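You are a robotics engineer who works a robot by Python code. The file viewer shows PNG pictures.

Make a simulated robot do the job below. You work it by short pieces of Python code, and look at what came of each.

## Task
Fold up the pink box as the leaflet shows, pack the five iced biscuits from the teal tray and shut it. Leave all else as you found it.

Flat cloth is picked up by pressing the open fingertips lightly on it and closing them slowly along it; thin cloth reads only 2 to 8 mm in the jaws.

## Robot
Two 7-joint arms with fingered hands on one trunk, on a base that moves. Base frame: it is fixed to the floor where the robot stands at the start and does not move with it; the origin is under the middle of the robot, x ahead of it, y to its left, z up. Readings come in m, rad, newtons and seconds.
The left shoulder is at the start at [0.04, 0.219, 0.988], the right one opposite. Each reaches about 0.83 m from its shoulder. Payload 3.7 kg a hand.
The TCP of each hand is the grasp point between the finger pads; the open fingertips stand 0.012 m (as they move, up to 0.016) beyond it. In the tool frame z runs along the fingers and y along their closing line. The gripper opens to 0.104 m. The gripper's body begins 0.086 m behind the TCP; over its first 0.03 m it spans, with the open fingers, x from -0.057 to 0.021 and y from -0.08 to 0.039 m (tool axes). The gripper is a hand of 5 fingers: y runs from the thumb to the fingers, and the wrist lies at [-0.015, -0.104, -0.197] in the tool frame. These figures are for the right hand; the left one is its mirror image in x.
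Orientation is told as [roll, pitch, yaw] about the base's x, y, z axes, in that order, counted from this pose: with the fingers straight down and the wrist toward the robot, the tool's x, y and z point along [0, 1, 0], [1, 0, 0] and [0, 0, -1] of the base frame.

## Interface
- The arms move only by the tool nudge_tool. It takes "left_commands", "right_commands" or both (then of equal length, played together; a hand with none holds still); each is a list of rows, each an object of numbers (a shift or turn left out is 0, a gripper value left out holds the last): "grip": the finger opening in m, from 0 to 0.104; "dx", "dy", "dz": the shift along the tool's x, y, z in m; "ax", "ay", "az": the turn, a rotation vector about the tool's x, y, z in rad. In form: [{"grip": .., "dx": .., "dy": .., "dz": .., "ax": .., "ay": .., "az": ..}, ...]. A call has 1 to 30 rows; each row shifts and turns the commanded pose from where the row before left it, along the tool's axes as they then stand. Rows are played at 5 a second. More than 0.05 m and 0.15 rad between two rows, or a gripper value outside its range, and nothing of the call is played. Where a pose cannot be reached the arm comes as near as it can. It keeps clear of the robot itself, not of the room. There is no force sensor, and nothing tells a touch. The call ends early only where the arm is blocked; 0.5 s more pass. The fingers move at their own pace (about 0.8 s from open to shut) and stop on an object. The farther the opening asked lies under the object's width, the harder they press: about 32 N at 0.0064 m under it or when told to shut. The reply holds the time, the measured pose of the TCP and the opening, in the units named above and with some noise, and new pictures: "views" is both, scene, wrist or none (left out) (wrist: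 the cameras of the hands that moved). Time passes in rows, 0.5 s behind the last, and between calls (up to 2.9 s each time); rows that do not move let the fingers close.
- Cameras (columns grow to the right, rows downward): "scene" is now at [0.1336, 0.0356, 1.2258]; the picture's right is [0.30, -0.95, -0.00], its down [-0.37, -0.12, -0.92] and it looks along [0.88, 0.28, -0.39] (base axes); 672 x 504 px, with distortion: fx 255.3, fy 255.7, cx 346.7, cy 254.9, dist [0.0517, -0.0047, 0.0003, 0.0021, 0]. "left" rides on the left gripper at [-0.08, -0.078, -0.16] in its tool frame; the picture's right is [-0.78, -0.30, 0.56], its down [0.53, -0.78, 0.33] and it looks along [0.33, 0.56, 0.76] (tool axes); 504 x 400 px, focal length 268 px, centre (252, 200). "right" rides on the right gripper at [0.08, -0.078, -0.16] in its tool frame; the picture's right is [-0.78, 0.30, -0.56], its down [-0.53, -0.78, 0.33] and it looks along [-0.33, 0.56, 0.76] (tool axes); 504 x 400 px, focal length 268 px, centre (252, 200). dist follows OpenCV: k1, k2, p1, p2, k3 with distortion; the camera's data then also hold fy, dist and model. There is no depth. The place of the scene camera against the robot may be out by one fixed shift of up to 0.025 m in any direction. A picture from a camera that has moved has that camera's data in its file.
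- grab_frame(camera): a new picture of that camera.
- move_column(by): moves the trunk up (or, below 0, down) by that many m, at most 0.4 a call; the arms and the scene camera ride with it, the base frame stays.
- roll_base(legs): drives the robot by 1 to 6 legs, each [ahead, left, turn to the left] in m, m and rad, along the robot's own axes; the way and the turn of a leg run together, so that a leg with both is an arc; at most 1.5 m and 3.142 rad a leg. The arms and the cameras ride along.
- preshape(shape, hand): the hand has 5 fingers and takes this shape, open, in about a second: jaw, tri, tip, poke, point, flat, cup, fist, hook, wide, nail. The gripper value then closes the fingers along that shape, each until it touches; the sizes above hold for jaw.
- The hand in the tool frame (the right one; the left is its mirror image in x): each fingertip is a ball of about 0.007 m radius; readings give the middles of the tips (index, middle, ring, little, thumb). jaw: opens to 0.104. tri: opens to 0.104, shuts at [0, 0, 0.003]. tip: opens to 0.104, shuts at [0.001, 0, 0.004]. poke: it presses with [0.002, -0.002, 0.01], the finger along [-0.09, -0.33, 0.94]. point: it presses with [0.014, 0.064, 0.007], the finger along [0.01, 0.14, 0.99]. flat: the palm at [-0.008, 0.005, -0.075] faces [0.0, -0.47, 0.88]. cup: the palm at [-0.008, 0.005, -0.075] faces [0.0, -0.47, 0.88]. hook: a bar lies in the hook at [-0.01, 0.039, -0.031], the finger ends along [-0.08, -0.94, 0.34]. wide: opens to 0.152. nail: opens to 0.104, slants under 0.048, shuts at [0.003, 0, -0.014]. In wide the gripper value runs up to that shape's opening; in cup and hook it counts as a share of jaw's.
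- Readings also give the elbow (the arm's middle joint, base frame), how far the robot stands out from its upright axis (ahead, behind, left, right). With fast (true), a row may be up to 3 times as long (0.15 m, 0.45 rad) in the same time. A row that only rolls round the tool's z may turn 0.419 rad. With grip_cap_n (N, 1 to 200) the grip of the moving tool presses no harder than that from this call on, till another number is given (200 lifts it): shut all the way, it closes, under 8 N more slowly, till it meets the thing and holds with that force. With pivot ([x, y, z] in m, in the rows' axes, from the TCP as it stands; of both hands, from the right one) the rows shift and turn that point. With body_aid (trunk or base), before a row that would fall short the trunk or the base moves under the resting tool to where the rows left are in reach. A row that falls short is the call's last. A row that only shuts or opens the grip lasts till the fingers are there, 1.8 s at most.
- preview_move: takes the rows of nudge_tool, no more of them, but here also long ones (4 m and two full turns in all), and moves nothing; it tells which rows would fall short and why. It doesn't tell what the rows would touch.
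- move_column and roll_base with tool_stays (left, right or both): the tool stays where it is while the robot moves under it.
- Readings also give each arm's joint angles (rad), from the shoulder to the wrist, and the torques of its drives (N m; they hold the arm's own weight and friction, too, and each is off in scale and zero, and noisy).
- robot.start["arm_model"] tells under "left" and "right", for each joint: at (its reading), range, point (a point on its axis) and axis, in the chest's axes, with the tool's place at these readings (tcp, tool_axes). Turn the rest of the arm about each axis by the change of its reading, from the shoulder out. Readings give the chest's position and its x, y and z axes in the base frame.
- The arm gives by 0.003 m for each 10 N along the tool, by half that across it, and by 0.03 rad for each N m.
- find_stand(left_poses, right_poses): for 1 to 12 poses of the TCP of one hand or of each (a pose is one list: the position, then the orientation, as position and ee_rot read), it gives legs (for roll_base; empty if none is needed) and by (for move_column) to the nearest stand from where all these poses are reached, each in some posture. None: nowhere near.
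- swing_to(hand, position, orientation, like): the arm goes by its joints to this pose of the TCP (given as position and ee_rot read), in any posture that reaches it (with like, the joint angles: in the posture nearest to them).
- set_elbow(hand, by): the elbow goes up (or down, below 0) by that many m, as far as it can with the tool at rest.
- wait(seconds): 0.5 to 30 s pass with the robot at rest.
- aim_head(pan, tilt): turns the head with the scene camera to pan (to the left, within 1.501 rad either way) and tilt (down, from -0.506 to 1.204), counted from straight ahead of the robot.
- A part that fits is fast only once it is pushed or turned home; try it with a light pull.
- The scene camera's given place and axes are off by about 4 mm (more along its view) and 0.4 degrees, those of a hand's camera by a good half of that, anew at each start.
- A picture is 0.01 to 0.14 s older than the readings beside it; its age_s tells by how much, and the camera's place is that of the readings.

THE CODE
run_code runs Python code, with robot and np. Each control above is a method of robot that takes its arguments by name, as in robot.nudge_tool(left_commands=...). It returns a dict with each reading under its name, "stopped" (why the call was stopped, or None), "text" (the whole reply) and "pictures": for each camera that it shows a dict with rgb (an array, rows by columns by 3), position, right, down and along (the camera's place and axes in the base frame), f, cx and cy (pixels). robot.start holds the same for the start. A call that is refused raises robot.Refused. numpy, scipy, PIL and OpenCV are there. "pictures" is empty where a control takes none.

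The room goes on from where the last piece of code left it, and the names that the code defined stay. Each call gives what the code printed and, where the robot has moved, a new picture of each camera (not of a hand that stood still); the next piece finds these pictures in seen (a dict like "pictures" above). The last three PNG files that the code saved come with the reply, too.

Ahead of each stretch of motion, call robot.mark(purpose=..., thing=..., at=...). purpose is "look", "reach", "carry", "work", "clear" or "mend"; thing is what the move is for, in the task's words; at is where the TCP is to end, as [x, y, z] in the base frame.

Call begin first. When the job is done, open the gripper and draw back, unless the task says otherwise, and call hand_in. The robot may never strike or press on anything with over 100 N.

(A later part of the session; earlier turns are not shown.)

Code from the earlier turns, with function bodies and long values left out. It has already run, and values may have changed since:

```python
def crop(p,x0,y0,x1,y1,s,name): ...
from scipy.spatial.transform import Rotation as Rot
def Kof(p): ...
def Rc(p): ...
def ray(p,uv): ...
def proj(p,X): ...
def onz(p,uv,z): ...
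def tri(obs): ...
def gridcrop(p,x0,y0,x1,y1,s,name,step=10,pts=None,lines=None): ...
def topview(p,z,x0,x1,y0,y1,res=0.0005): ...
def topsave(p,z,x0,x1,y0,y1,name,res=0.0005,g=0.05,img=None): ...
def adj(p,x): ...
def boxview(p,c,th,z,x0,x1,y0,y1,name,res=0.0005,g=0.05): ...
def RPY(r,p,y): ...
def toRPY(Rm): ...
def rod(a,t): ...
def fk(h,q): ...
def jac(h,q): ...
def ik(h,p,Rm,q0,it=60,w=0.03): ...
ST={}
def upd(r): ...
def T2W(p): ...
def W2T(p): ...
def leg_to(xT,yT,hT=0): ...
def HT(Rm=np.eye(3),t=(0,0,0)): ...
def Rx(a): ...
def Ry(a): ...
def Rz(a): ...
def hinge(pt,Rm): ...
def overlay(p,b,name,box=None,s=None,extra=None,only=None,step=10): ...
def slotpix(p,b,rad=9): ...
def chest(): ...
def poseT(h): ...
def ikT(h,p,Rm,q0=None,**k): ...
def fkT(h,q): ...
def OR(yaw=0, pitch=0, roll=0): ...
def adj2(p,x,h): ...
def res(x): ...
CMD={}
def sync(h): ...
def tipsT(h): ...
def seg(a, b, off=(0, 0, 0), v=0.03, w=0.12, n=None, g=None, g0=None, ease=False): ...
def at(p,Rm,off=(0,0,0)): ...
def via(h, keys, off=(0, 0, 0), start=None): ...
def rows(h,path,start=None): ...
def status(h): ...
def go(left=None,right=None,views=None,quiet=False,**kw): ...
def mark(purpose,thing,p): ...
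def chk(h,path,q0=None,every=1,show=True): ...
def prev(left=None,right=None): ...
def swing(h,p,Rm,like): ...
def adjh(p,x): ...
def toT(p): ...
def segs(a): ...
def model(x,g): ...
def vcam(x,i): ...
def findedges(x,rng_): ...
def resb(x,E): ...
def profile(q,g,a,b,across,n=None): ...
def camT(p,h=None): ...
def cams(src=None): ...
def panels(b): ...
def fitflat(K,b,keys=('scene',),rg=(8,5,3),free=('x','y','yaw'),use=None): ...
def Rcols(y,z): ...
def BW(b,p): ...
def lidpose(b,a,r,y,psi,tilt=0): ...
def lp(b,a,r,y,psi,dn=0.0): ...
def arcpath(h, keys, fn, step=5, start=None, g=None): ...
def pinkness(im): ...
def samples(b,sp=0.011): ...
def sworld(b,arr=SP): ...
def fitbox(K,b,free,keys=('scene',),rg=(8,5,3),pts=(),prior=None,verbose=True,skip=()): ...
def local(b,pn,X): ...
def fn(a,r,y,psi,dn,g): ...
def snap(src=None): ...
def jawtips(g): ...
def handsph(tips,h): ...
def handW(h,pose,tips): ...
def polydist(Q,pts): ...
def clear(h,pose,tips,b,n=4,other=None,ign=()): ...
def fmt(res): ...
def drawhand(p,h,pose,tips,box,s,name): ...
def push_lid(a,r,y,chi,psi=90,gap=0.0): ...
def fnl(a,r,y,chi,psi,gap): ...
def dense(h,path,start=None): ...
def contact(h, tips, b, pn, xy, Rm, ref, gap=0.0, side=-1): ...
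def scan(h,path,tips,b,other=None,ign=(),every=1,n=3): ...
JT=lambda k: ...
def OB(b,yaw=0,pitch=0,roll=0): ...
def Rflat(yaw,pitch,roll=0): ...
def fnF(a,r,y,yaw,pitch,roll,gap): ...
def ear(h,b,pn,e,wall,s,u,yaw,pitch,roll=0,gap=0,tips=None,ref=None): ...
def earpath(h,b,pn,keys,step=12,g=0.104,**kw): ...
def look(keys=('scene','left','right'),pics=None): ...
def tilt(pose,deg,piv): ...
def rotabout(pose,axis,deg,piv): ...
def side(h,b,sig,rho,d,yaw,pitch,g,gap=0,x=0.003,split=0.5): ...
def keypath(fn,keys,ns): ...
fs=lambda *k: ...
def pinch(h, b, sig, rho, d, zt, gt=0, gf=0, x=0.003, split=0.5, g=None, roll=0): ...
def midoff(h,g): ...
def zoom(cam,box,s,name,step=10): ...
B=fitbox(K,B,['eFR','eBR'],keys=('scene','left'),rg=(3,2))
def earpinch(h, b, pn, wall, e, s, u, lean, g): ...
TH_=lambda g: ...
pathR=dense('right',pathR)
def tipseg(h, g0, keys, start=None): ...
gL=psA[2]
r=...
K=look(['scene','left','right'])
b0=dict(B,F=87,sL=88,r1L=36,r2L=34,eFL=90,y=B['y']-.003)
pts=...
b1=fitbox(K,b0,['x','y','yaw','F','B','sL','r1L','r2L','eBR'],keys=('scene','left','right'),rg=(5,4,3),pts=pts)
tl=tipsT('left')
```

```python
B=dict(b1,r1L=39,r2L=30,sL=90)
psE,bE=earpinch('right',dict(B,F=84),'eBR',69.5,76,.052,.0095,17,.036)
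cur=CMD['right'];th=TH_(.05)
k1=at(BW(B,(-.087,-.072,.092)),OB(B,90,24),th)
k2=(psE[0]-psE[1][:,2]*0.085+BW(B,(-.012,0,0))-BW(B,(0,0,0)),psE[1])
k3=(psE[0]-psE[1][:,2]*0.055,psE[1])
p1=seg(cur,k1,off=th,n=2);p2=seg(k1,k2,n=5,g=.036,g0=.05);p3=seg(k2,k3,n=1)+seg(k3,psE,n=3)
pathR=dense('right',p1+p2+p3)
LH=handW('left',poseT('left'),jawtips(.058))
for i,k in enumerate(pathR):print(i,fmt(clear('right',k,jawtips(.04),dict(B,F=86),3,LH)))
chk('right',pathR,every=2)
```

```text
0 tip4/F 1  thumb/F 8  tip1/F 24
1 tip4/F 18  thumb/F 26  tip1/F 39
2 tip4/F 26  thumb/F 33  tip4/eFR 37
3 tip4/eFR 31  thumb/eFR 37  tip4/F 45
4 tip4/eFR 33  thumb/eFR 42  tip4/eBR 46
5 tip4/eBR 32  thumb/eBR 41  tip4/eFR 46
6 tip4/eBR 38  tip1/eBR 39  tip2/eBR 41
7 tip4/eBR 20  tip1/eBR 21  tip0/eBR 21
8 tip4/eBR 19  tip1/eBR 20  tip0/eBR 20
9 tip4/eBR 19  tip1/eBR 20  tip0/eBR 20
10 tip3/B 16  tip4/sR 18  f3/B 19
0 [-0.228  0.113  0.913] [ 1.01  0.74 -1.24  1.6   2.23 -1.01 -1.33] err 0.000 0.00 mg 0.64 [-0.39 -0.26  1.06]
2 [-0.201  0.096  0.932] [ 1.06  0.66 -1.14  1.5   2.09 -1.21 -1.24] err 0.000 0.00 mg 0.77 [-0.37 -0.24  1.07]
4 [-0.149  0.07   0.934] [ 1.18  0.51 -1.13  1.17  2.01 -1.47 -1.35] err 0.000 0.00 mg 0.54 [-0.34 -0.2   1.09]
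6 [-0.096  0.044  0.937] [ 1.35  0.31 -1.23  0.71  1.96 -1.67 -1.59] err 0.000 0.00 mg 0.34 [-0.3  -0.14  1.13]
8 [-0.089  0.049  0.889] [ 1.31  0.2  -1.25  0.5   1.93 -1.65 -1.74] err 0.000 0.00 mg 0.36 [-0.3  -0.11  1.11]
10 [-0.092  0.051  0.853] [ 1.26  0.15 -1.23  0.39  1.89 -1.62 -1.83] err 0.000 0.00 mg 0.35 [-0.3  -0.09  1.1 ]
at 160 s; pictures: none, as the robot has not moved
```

```python
mark('reach','back right ear of the pink box',pathR[-1][0])
r=go(right=pathR)
K=look(['scene','left','right'])
zoom('left',(170,120,420,360),4,'o_l.png');zoom('scene',(250,190,460,320),5,'o_s.png')
b1=fitbox(K,dict(B,F=83),['x','y','yaw','F','B','sL','eFR'],keys=('scene','left','right'),rg=(5,4,3))
overlay(K['right'],dict(b1),'o_r.png',box=(0,0,504,400),s=2)
print(local(b1,'eBR',tipsT('right')).round(4))
```

```text
t 163.7 chest z 1.1893
right p [-0.0925  0.0499  0.8515] err [-0.8231 -0.8781 -1.1677] rot [-0.  -0.  -0.1] grip 0.035 
  q [1.295, 0.19, -1.456, 0.449, 2.101, -1.564, -1.82] tq [19.43, -0.55, 5.49, 1.15, 0.83, -0.18, -0.4] 
  tips [[0.0052, 0.0248, 0.0047], [-0.0115, 0.0257, 0.004], [-0.0282, 0.0262, -0.0005], [-0.0435, 0.0269, -0.0124], [-0.0001, -0.0269, 0.0028]]
fit {'x': (-0.1516, 0.0002), 'y': (0.1693, 0.0002), 'yaw': (13.1, 0.1), 'F': (83.9, 0.3), 'B': (69.3, 0.2), 'sL': (90.0, 0.4), 'eFR': (66.5, 11.0)} {'scene': 158, 'left': 86, 'right': 75} 0.62
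[[ 0.0812 -0.175   0.0255]
 [ 0.0868 -0.1593  0.0262]
 [ 0.0961 -0.1446  0.0265]
 [ 0.112  -0.1335  0.027 ]
 [ 0.0845 -0.1712 -0.0262]]
at 164 s; pictures: scene, right, o_l.png, o_s.png, o_r.png
```

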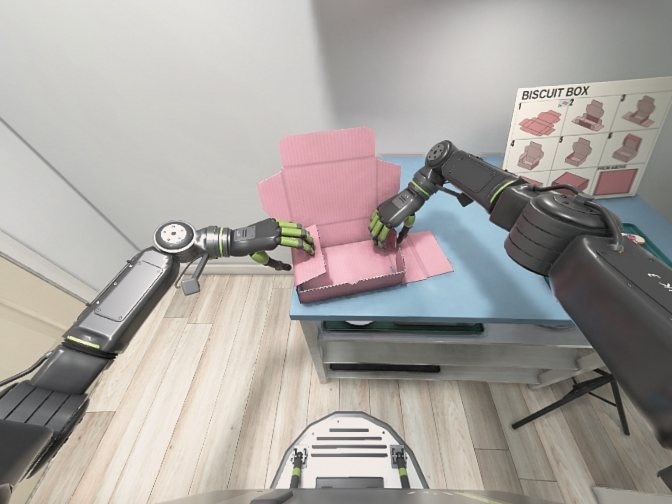

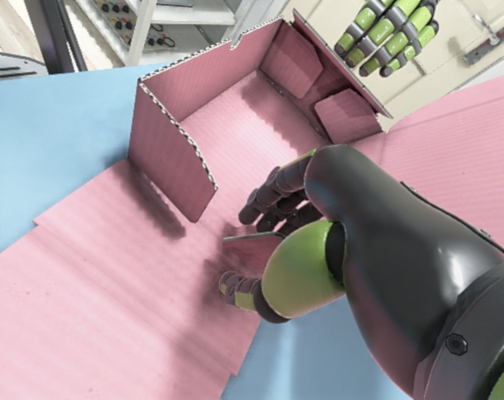

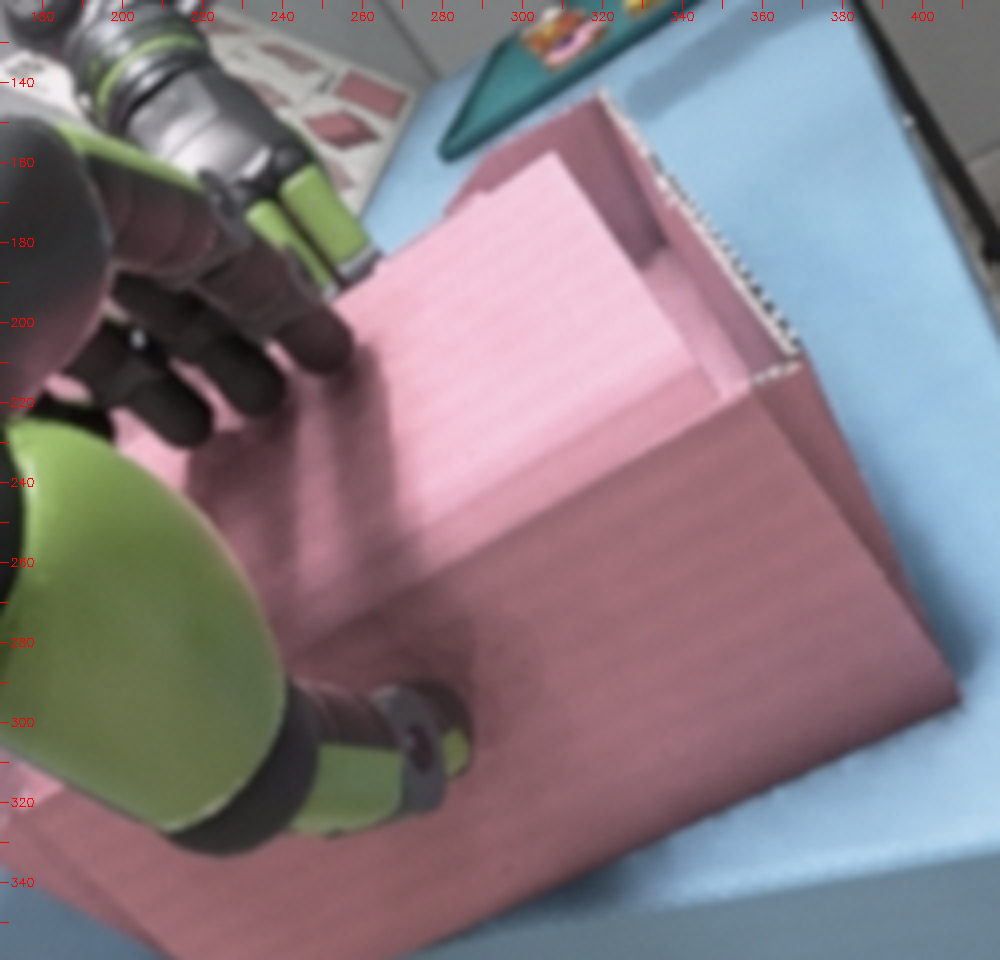

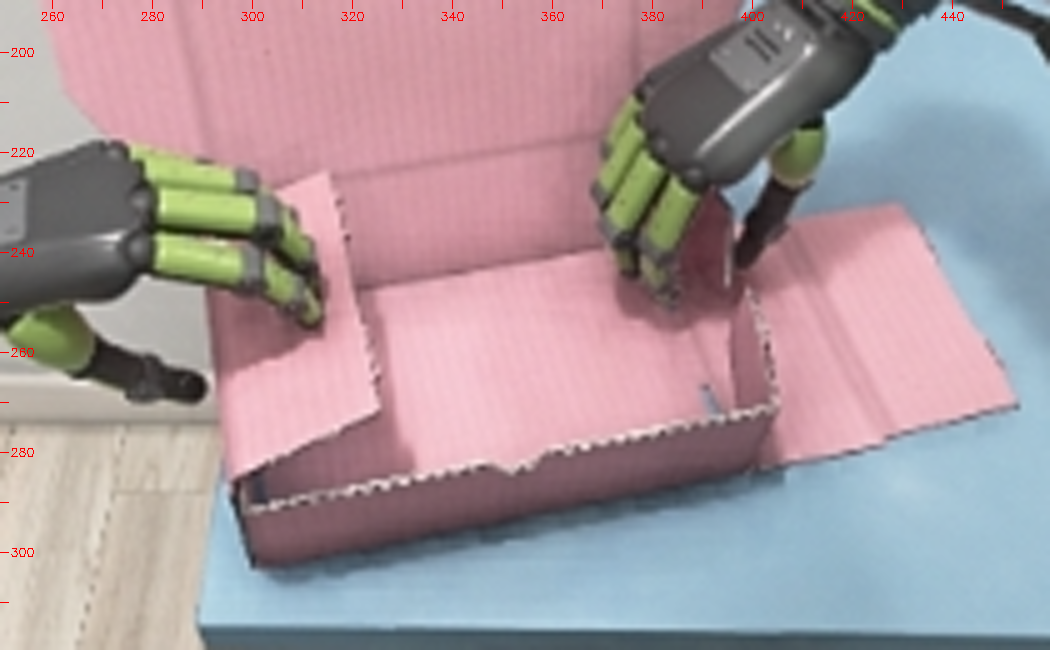

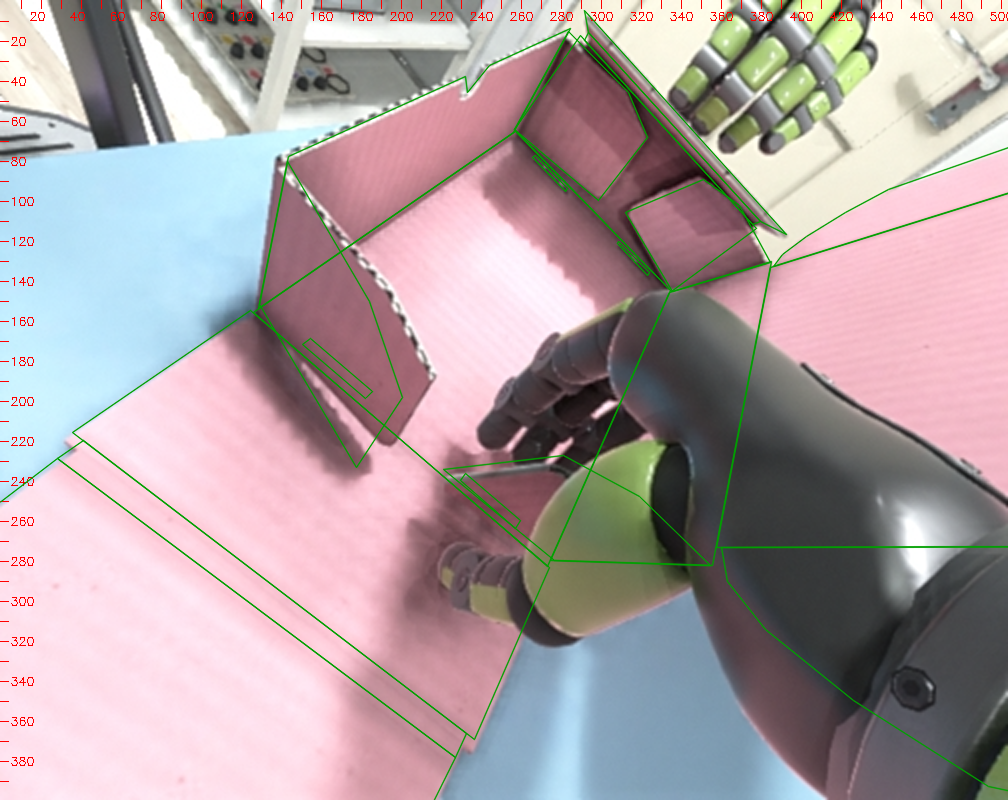

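```python
B=dict(b1,eFR=78)
panels(B);upv=panels.FR['eBR'][0][:3,0]
a=(CMD['right'][0]+upv*0.003,CMD['right'][1])
path=[(a[0],a[1],0.018),(a[0],a[1],0.0)]
mark('reach','back right ear of the pink box',a[0])
r=go(right=path+[(a[0],a[1],0.0)],grip_cap_n=20)
print(local(B,'eBR',tipsT('right')).round(4))
axis=Rz(B['yaw'])@[0,-1,0];piv=BW(B,(.0764,0,0))
arc=[(*rotabout(a,axis,d,piv),0.0) for d in np.linspace(0,20.7,7)[1:]]
print(local(B,'base',arc[-1][0]+jawtips(.002)@arc[-1][1].T).round(4))
```

```text
t 165.9 chest z 1.1893
right p [-0.0913  0.0505  0.8541] err [-0.5697 -0.5087 -1.3749] rot [ 0.1 -0.   0.1] grip 0.0 
  q [1.299, 0.183, -1.454, 0.438, 2.101, -1.573, -1.822] tq [20.27, -0.05, 5.12, 0.73, 0.75, -0.1, -0.36] 
  tips [[0.0053, 0.0051, 0.0052], [-0.0116, 0.0043, 0.0037], [-0.0278, 0.0021, 0.0], [-0.043, 0.0008, -0.013], [-0.0005, -0.0082, 0.0022]]
[[ 0.0836 -0.1748  0.006 ]
 [ 0.09   -0.1591  0.0051]
 [ 0.0984 -0.1448  0.0027]
 [ 0.1153 -0.1341  0.0012]
 [ 0.0881 -0.1703 -0.0073]]
[[ 0.0173 -0.1223  0.0096]
 [ 0.0331 -0.1185  0.0147]
 [ 0.0466 -0.1143  0.0232]
 [ 0.0566 -0.11    0.0393]
 [ 0.0266 -0.1376  0.0123]]
at 166 s; pictures: scene, right
```

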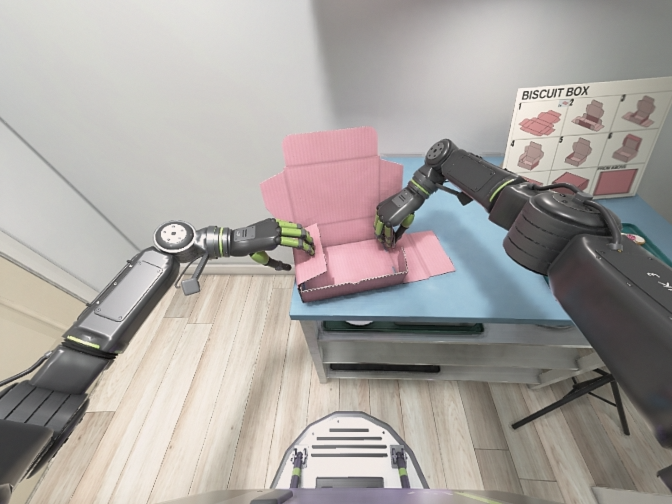

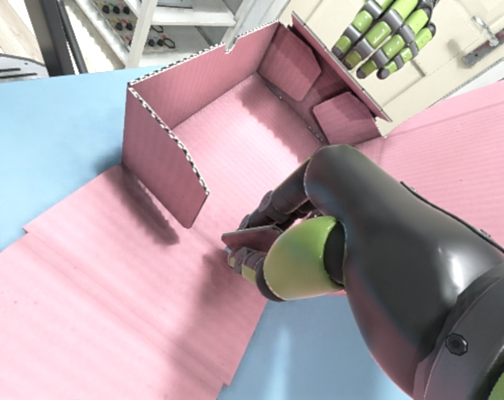

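```python
K=look(['scene','left','right'])
b1=fitbox(K,dict(B,y=B['y']-.004),['x','y','yaw','F','B','sL'],keys=('scene','left','right'),rg=(6,4,3),skip=('eFR','eBR'))
overlay(K['right'],dict(b1),'o_r.png',box=(0,0,504,400),s=2)
overlay(K['scene'],b1,'o_s.png',box=(250,190,470,320),s=5)
overlay(K['left'],b1,'o_l.png',box=(150,120,430,390),s=4)
print(local(b1,'eBR',tipsT('right')).round(4));print(local(b1,'base',tipsT('left')).round(4))
```

```text
fit {'x': (-0.1485, 0.0002), 'y': (0.1645, 0.0002), 'yaw': (12.9, 0.1), 'F': (82.5, 0.3), 'B': (69.6, 0.2), 'sL': (88.3, 0.4)} {'scene': 139, 'left': 80, 'right': 71} 0.72
[[ 0.0832 -0.1749  0.0116]
 [ 0.0896 -0.1591  0.0107]
 [ 0.0979 -0.1448  0.0084]
 [ 0.1148 -0.1341  0.0069]
 [ 0.0878 -0.1703 -0.0017]]
[[-0.0142  0.0818  0.0982]
 [ 0.0026  0.0818  0.0984]
 [ 0.0184  0.0825  0.1012]
 [ 0.034   0.0894  0.1127]
 [-0.0071  0.1395  0.051 ]]
at 166 s; pictures: o_r.png, o_s.png, o_l.png
```

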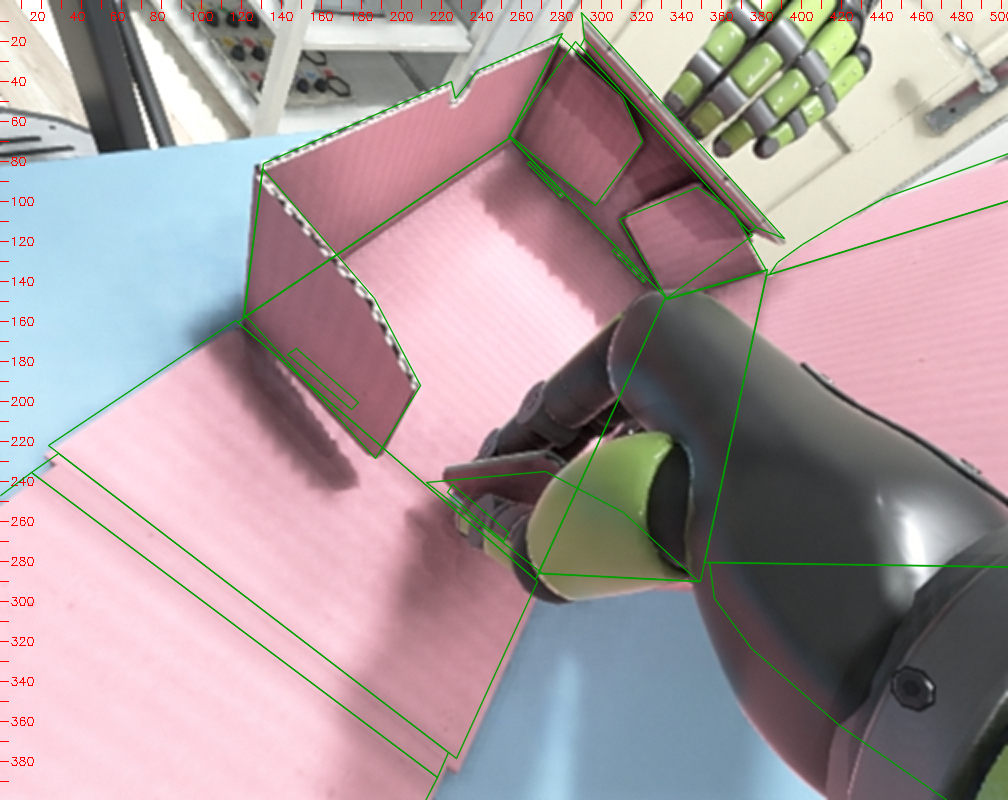

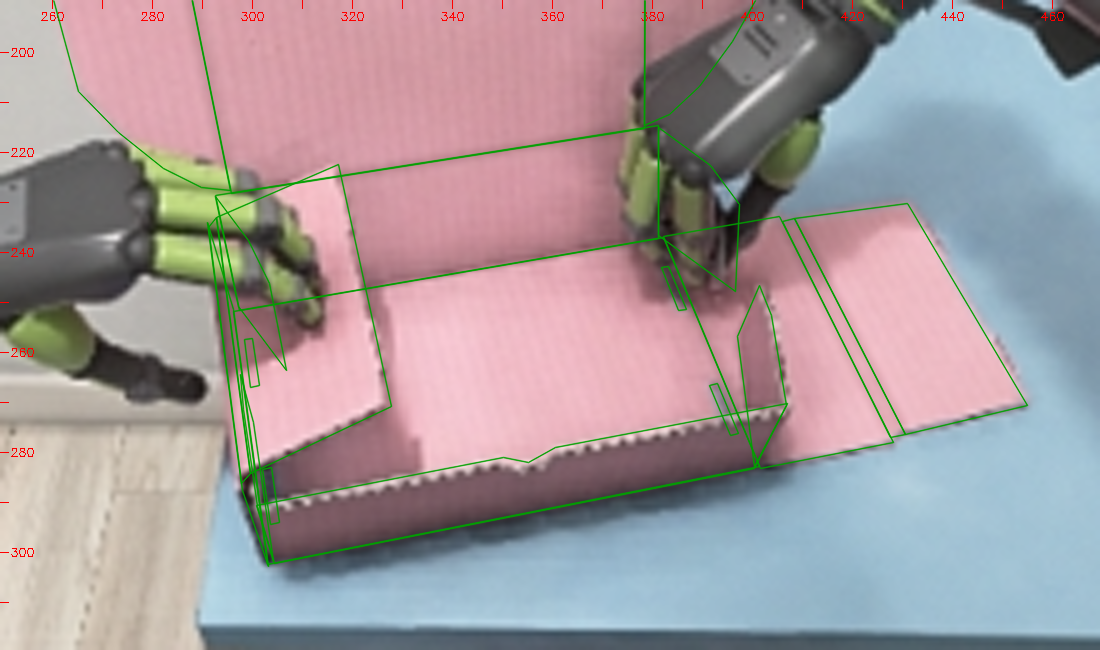

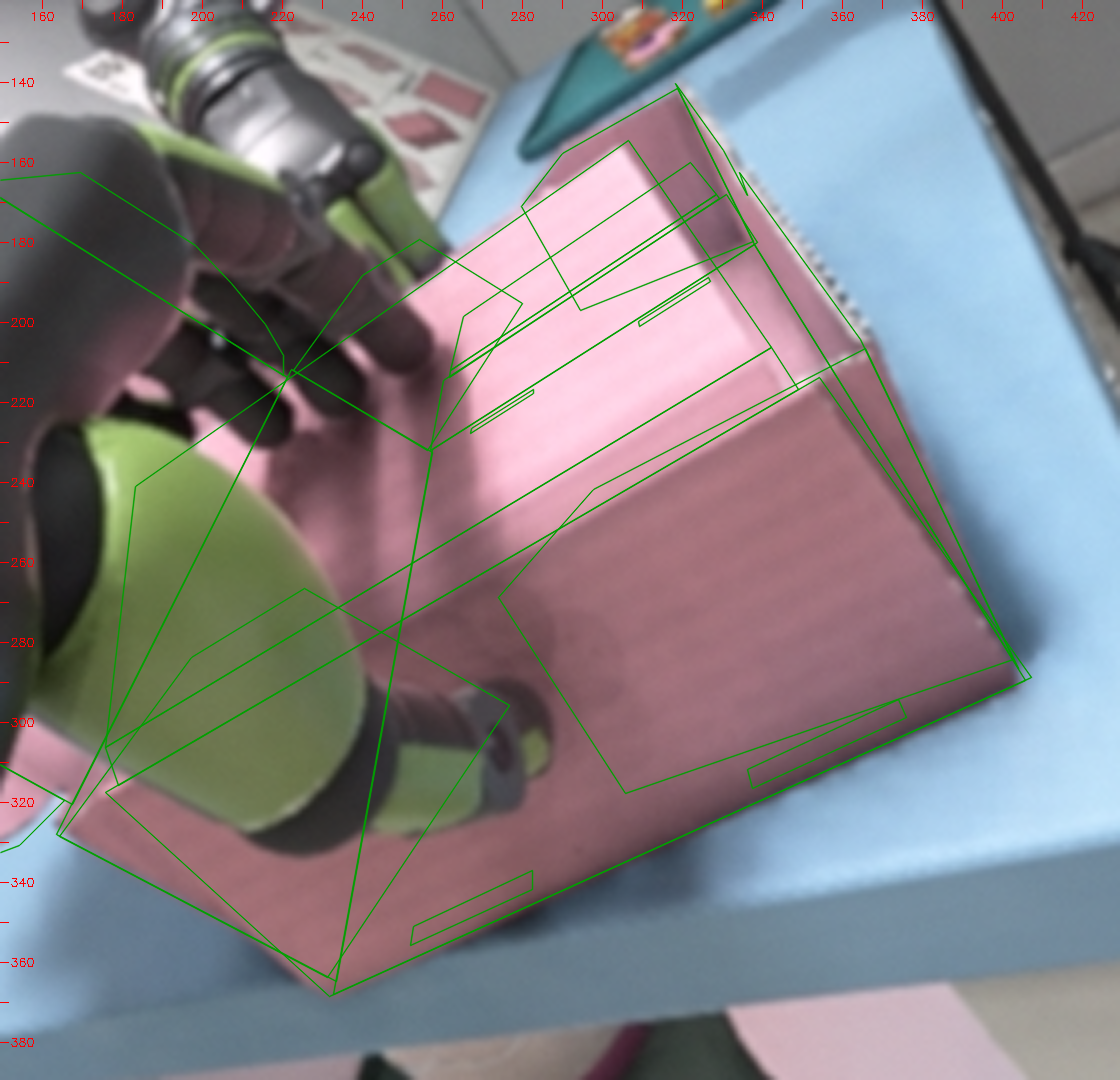

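```python
B=dict(b1,eBR=82)
axis=Rz(B['yaw'])@[0,-1,0];piv=BW(B,(.0764,0,0));a=(CMD['right'][0],CMD['right'][1])
arc=[(*rotabout(a,axis,d,piv),None) for d in np.linspace(0,20.5,7)[1:]]
arc=[(p-[0,0,.001*(i+1)/6],Rm,g) for i,(p,Rm,g) in enumerate(arc)]
mark('work','back wall of the pink box',arc[-1][0])
r=go(right=arc)
K=look(['scene','left','right'])
b1=fitbox(K,dict(B,B=89,eBL=90),['x','y','yaw','F','B','sL','lid'],keys=('scene','left','right'),rg=(6,4,3),skip=('eFR','eBR'))
overlay(K['right'],dict(b1),'o_r.png',box=(200,0,460,220),s=4)
overlay(K['scene'],b1,'o_s.png',box=(250,190,470,320),s=5)
print(local(b1,'base',tipsT('right')).round(4));print(local(b1,'base',tipsT('left')).round(4))
```

```text
t 167.6 chest z 1.1861
right p [-0.0981  0.0496  0.8383] err [1.0218 0.5326 1.8521] rot [ 0.1  0.1 -0.2] grip 0.0 
  q [1.239, 0.552, -1.501, 1.15, 2.046, -1.073, -1.763] tq [13.0, 0.86, 5.21, 1.18, 0.07, -0.54, -0.33] 
  tips [[0.007, 0.0046, 0.0048], [-0.0116, 0.0043, 0.0037], [-0.0282, 0.002, 0.0007], [-0.0415, 0.0011, -0.0113], [0.001, -0.0084, 0.0037]]
fit {'x': (-0.1483, 0.0002), 'y': (0.1628, 0.0002), 'yaw': (12.8, 0.1), 'F': (81.8, 0.3), 'B': (84.4, 0.6), 'sL': (87.4, 0.3), 'lid': (6.1, 0.8)} {'scene': 131, 'left': 99, 'right': 50} 0.64
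[[ 0.0176 -0.1182  0.0091]
 [ 0.0347 -0.1144  0.0155]
 [ 0.0498 -0.1132  0.0232]
 [ 0.059  -0.112   0.0386]
 [ 0.0259 -0.1296  0.0118]]
[[-0.0146  0.0831  0.0983]
 [ 0.0019  0.0821  0.0984]
 [ 0.018   0.084   0.1013]
 [ 0.0336  0.0909  0.1128]
 [-0.0076  0.1409  0.0511]]
at 168 s; pictures: scene, right, o_r.png, o_s.png
```

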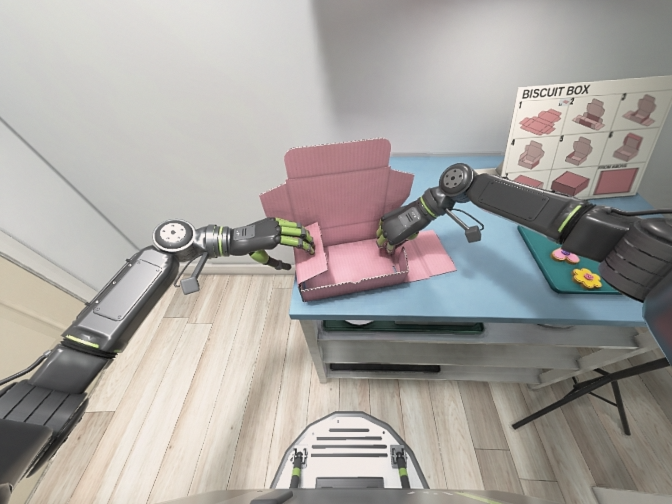

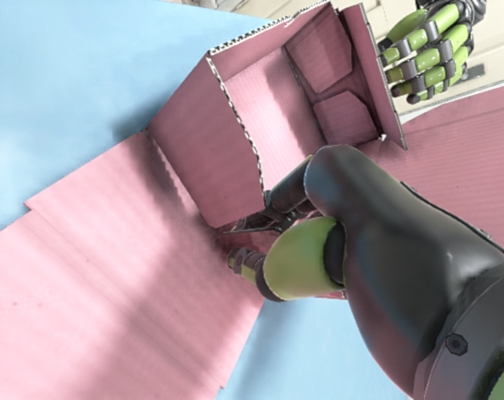

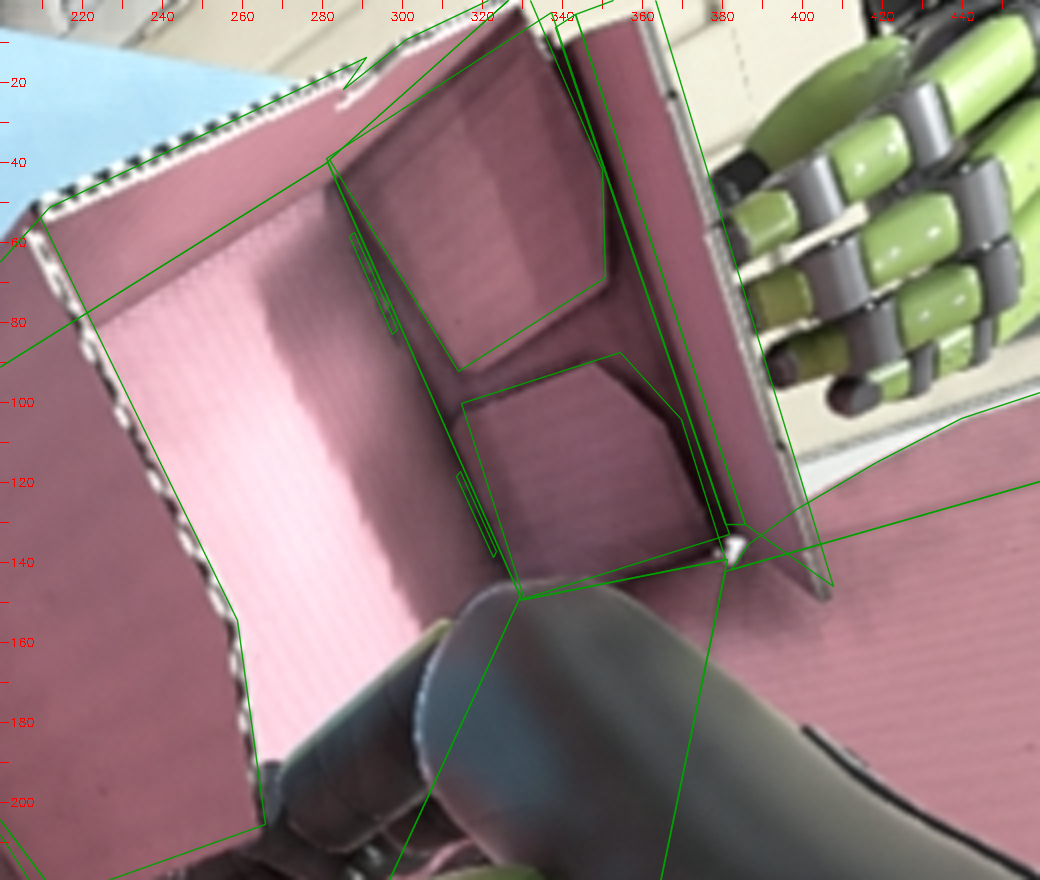

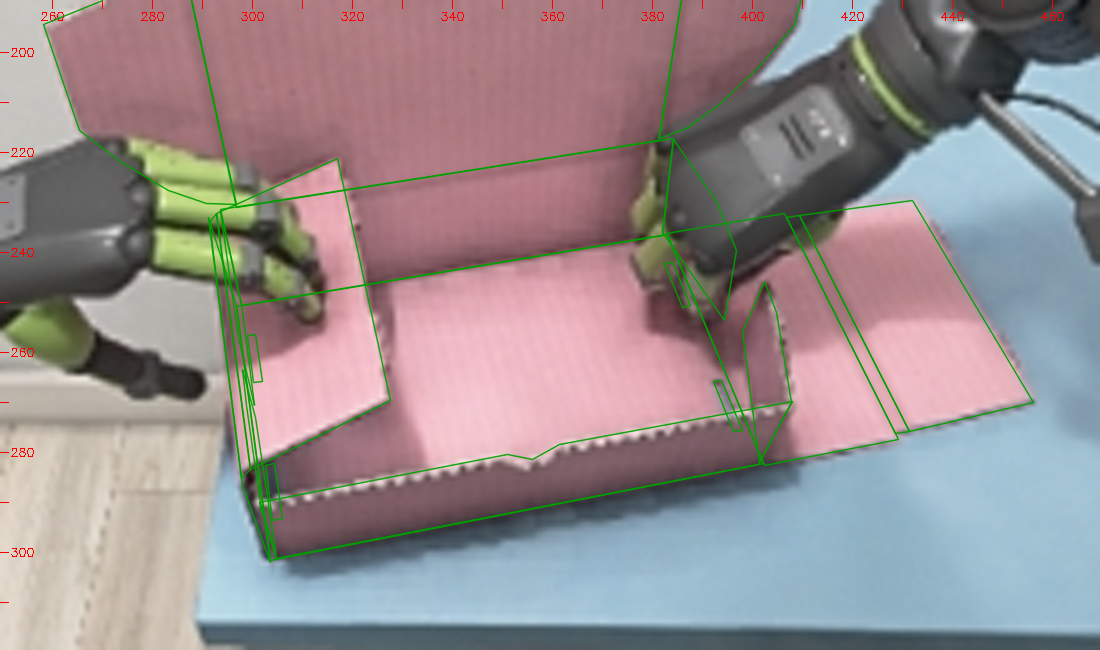

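```python
B=dict(b1,B=88.5,lid=1,eBL=92,eFL=90)
keys=[(88,72,.042,.051,.010),(89.5,90,.042,.05,.005),(90,110,.042,.045,.003),(90.5,130,.042,.039,.003)]
fn=lambda s,r_,d,zt,gt:(lambda o:(o[0],o[1]))(pinch('left',B,s,r_,d,zt,gt=gt,gf=-.001,x=.002))
P,Bs=keypath(fn,keys,(3,3,3))
for p in P:print(p[0].round(4),round(p[2],4))
print(CMD['left'][0],np.degrees(Rot.from_matrix(CMD['left'][1].T@P[0][1]).as_rotvec()))
scan('left',P,lambda k:jawtips(k[2]),Bs,every=3,n=5)
```

```text
[-0.1819  0.2702  0.9011] 0.0596
[-0.1813  0.2675  0.8988] 0.0577
[-0.1808  0.265   0.8964] 0.0556
[-0.1803  0.2629  0.8939] 0.0531
[-0.18    0.2618  0.8905] 0.0517
[-0.1799  0.261   0.887 ] 0.0499
[-0.1798  0.2606  0.8835] 0.0476
[-0.1798  0.2607  0.8799] 0.0457
[-0.1799  0.2612  0.8764] 0.0435
[-0.1801  0.262   0.873 ] 0.0408
[-0.1815  0.2716  0.9001] [ 0.8795  0.8815 -1.0751]
0 tip1/iL 1  tip0/iL 1  tip2/iL 5  tip4/sL 9  f0/iL 13
3 tip1/iL 1  tip0/iL 1  tip4/sL 4  tip2/iL 5  tip4/eFL 8
6 tip1/iL 1  tip0/iL 1  tip4/sL 2  tip2/iL 4  tip4/eFL 5
9 tip1/iL 0  tip0/iL 0  tip4/sL 2  tip2/iL 3  tip4/eFL 5
at 168 s; pictures: none, as the robot has not moved
```

```python
def quant(P,g0,step=0.0032):
    o=[]
    for i,(p,Rm,g) in enumerate(P):
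        if g is not None and abs(g-g0)>=step: g0=g;o.append((p,Rm,g))
        else:o.append((p,Rm,None))
    return o,g0
path,gL=quant(P[1:],gL)
mark('work','left inner wall of the pink box',path[-1][0])
r=go(left=path,grip_cap_n=10);print(gL)
K=look(['scene','left','right'])
bb=dict(Bs[-1])
overlay(K['right'],bb,'o_r.png',box=(200,0,460,220),s=4)
overlay(K['scene'],bb,'o_s.png',box=(250,190,470,320),s=5)
overlay(K['left'],bb,'o_l.png',box=(150,80,430,350),s=4)
print(local(B,'base',tipsT('left')).round(4))
```

```text
t 169.9 chest z 1.1889
left p [-0.1808  0.2636  0.875 ] err [-0.7523  1.6052  2.0028] rot [-0.3  0.2  0.3] grip 0.0443 
  q [0.654, 0.698, -0.723, 1.702, 1.52, -1.115, -0.791] tq [9.67, 5.58, 4.32, 1.55, 0.09, 0.02, 0.36] 
  tips [[-0.0062, 0.0291, 0.004], [0.0108, 0.0298, 0.0046], [0.0288, 0.0295, -0.0006], [0.0426, 0.0314, -0.0119], [0.0, -0.0294, 0.0025]]
0.043469541459182075
[[-0.0154  0.0763  0.055 ]
 [ 0.0016  0.0755  0.0545]
 [ 0.0196  0.0771  0.0594]
 [ 0.0334  0.0778  0.0708]
 [-0.0096  0.1337  0.0434]]
at 170 s; pictures: scene, left, o_r.png, o_s.png, o_l.png
```

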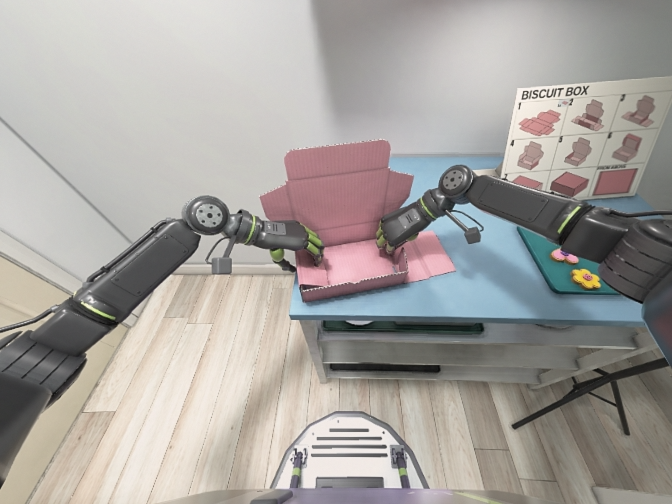

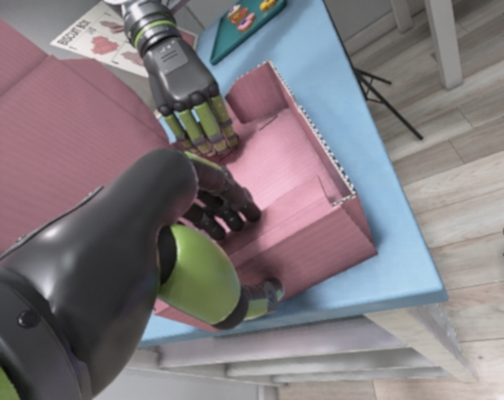

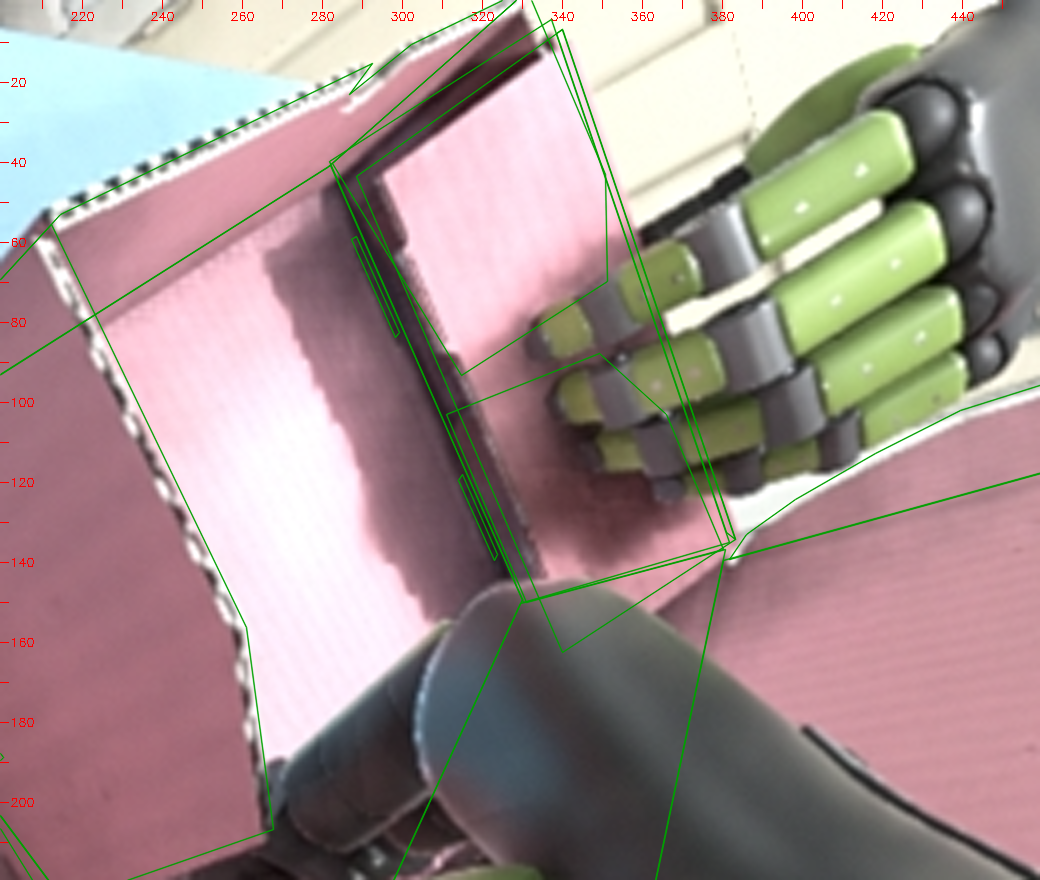

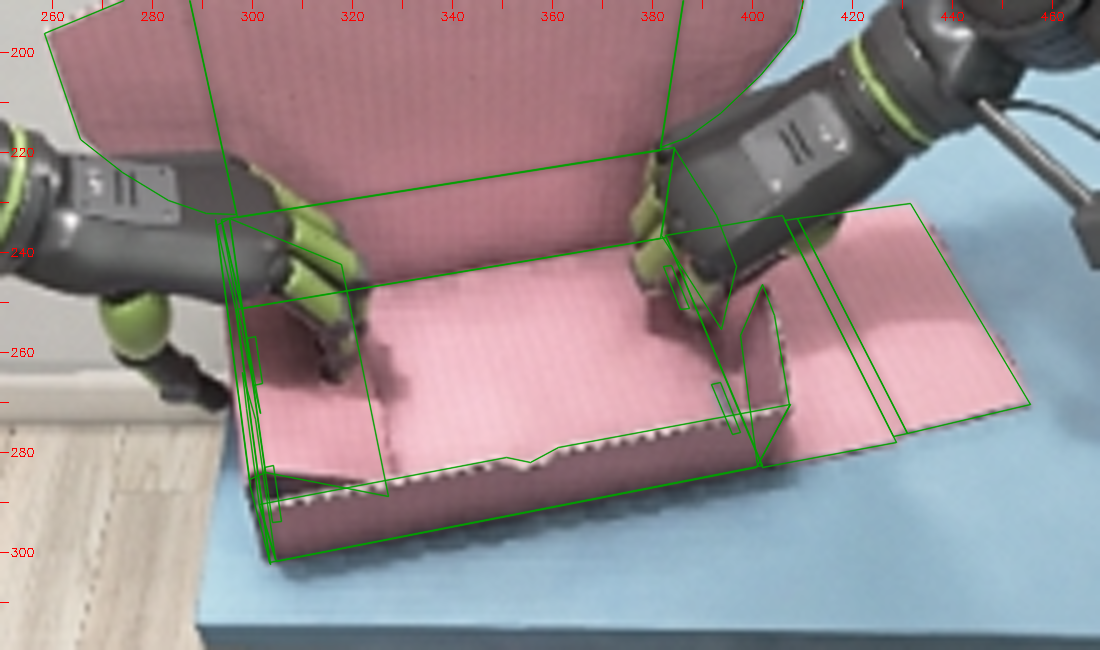

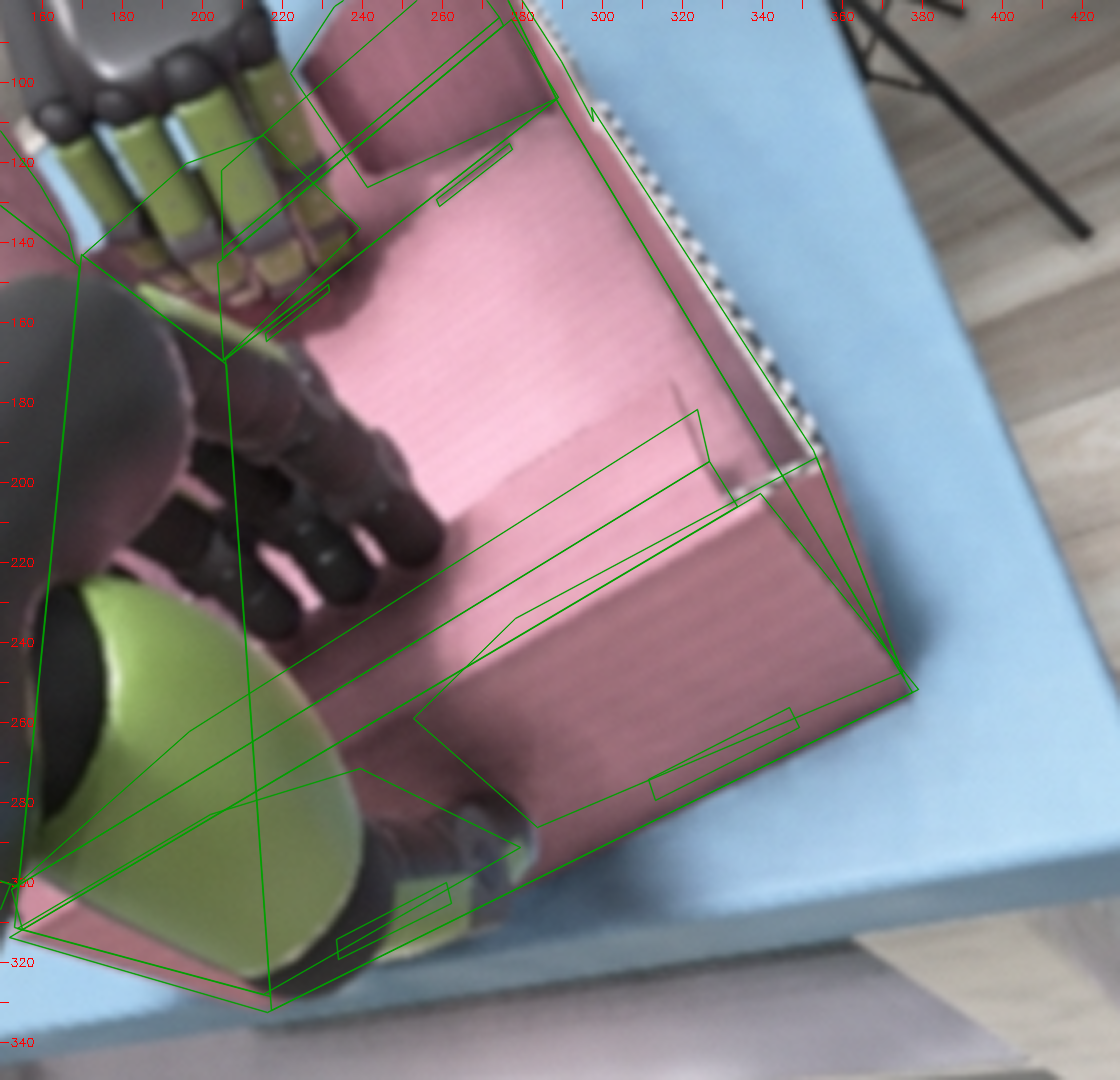

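```python
keys=[(90.5,130,.042,.039,.003),(91,150,.044,.033,.002),(91,168,.046,.028,.002)]
P,Bs=keypath(fn,keys,(3,3))
scan('left',P,lambda k:jawtips(k[2]),Bs,every=3,n=5)
path,gL=quant(P[1:],gL);print([(p[0].round(4),p[2]) for p in path])
mark('work','left inner wall of the pink box',path[-1][0])
r=go(left=path);print(gL)
K=look(['scene','left','right'])
bb=dict(Bs[-1])
zoom('right',(220,0,440,190),5,'o_r.png')
zoom('scene',(260,200,420,320),6,'o_s.png')
overlay(K['left'],bb,'o_l.png',box=(150,80,430,350),s=4)
print(local(B,'base',tipsT('left')).round(4))
```

```text
0 tip1/iL 0  tip0/iL 0  tip4/sL 2  tip2/iL 3  tip4/eFL 5
3 tip1/iL -0  tip0/iL -0  tip4/sL 1  tip2/iL 2  tip4/eFL 4
6 tip1/iL -1  tip0/iL -1  tip2/iL 1  tip4/sL 1  tip4/eFL 4
[(array([-0.1802,  0.2627,  0.8695]), np.float64(0.03783471542988978)), (array([-0.1804,  0.2636,  0.8661]), np.float64(0.03440934535608962)), (array([-0.1807,  0.2649,  0.8629]), np.float64(0.030548514662271875)), (array([-0.1811,  0.2664,  0.8602]), np.float64(0.02703254384365634)), (array([-0.1815,  0.2682,  0.8578]), np.float64(0.023186978504792517)), (array([-0.1819,  0.2702,  0.8555]), np.float64(0.019021748245615158))]
t 171.6 chest z 1.1876
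left p [-0.1806  0.2645  0.869 ] err [ 1.3258 -5.706  13.5134] rot [-1.3 -1.1 -0.1] grip 0.0395 
  q [0.784, 0.649, -0.846, 1.703, 1.337, -1.257, -0.618] tq [3.17, 9.42, -0.82, -2.97, -1.74, -2.55, 0.25] 
  tips [[-0.0054, 0.027, 0.0038], [0.0108, 0.0298, 0.0046], [0.0278, 0.0243, -0.0003], [0.043, 0.0258, -0.0124], [0.0005, -0.0227, 0.0022]]
0.019021748245615158
[[-0.0144  0.0794  0.0423]
 [ 0.0018  0.0766  0.0417]
 [ 0.0188  0.082   0.0468]
 [ 0.0338  0.0804  0.0591]
 [-0.0084  0.1291  0.0444]]
at 172 s; pictures: scene, left, o_r.png, o_s.png, o_l.png
```

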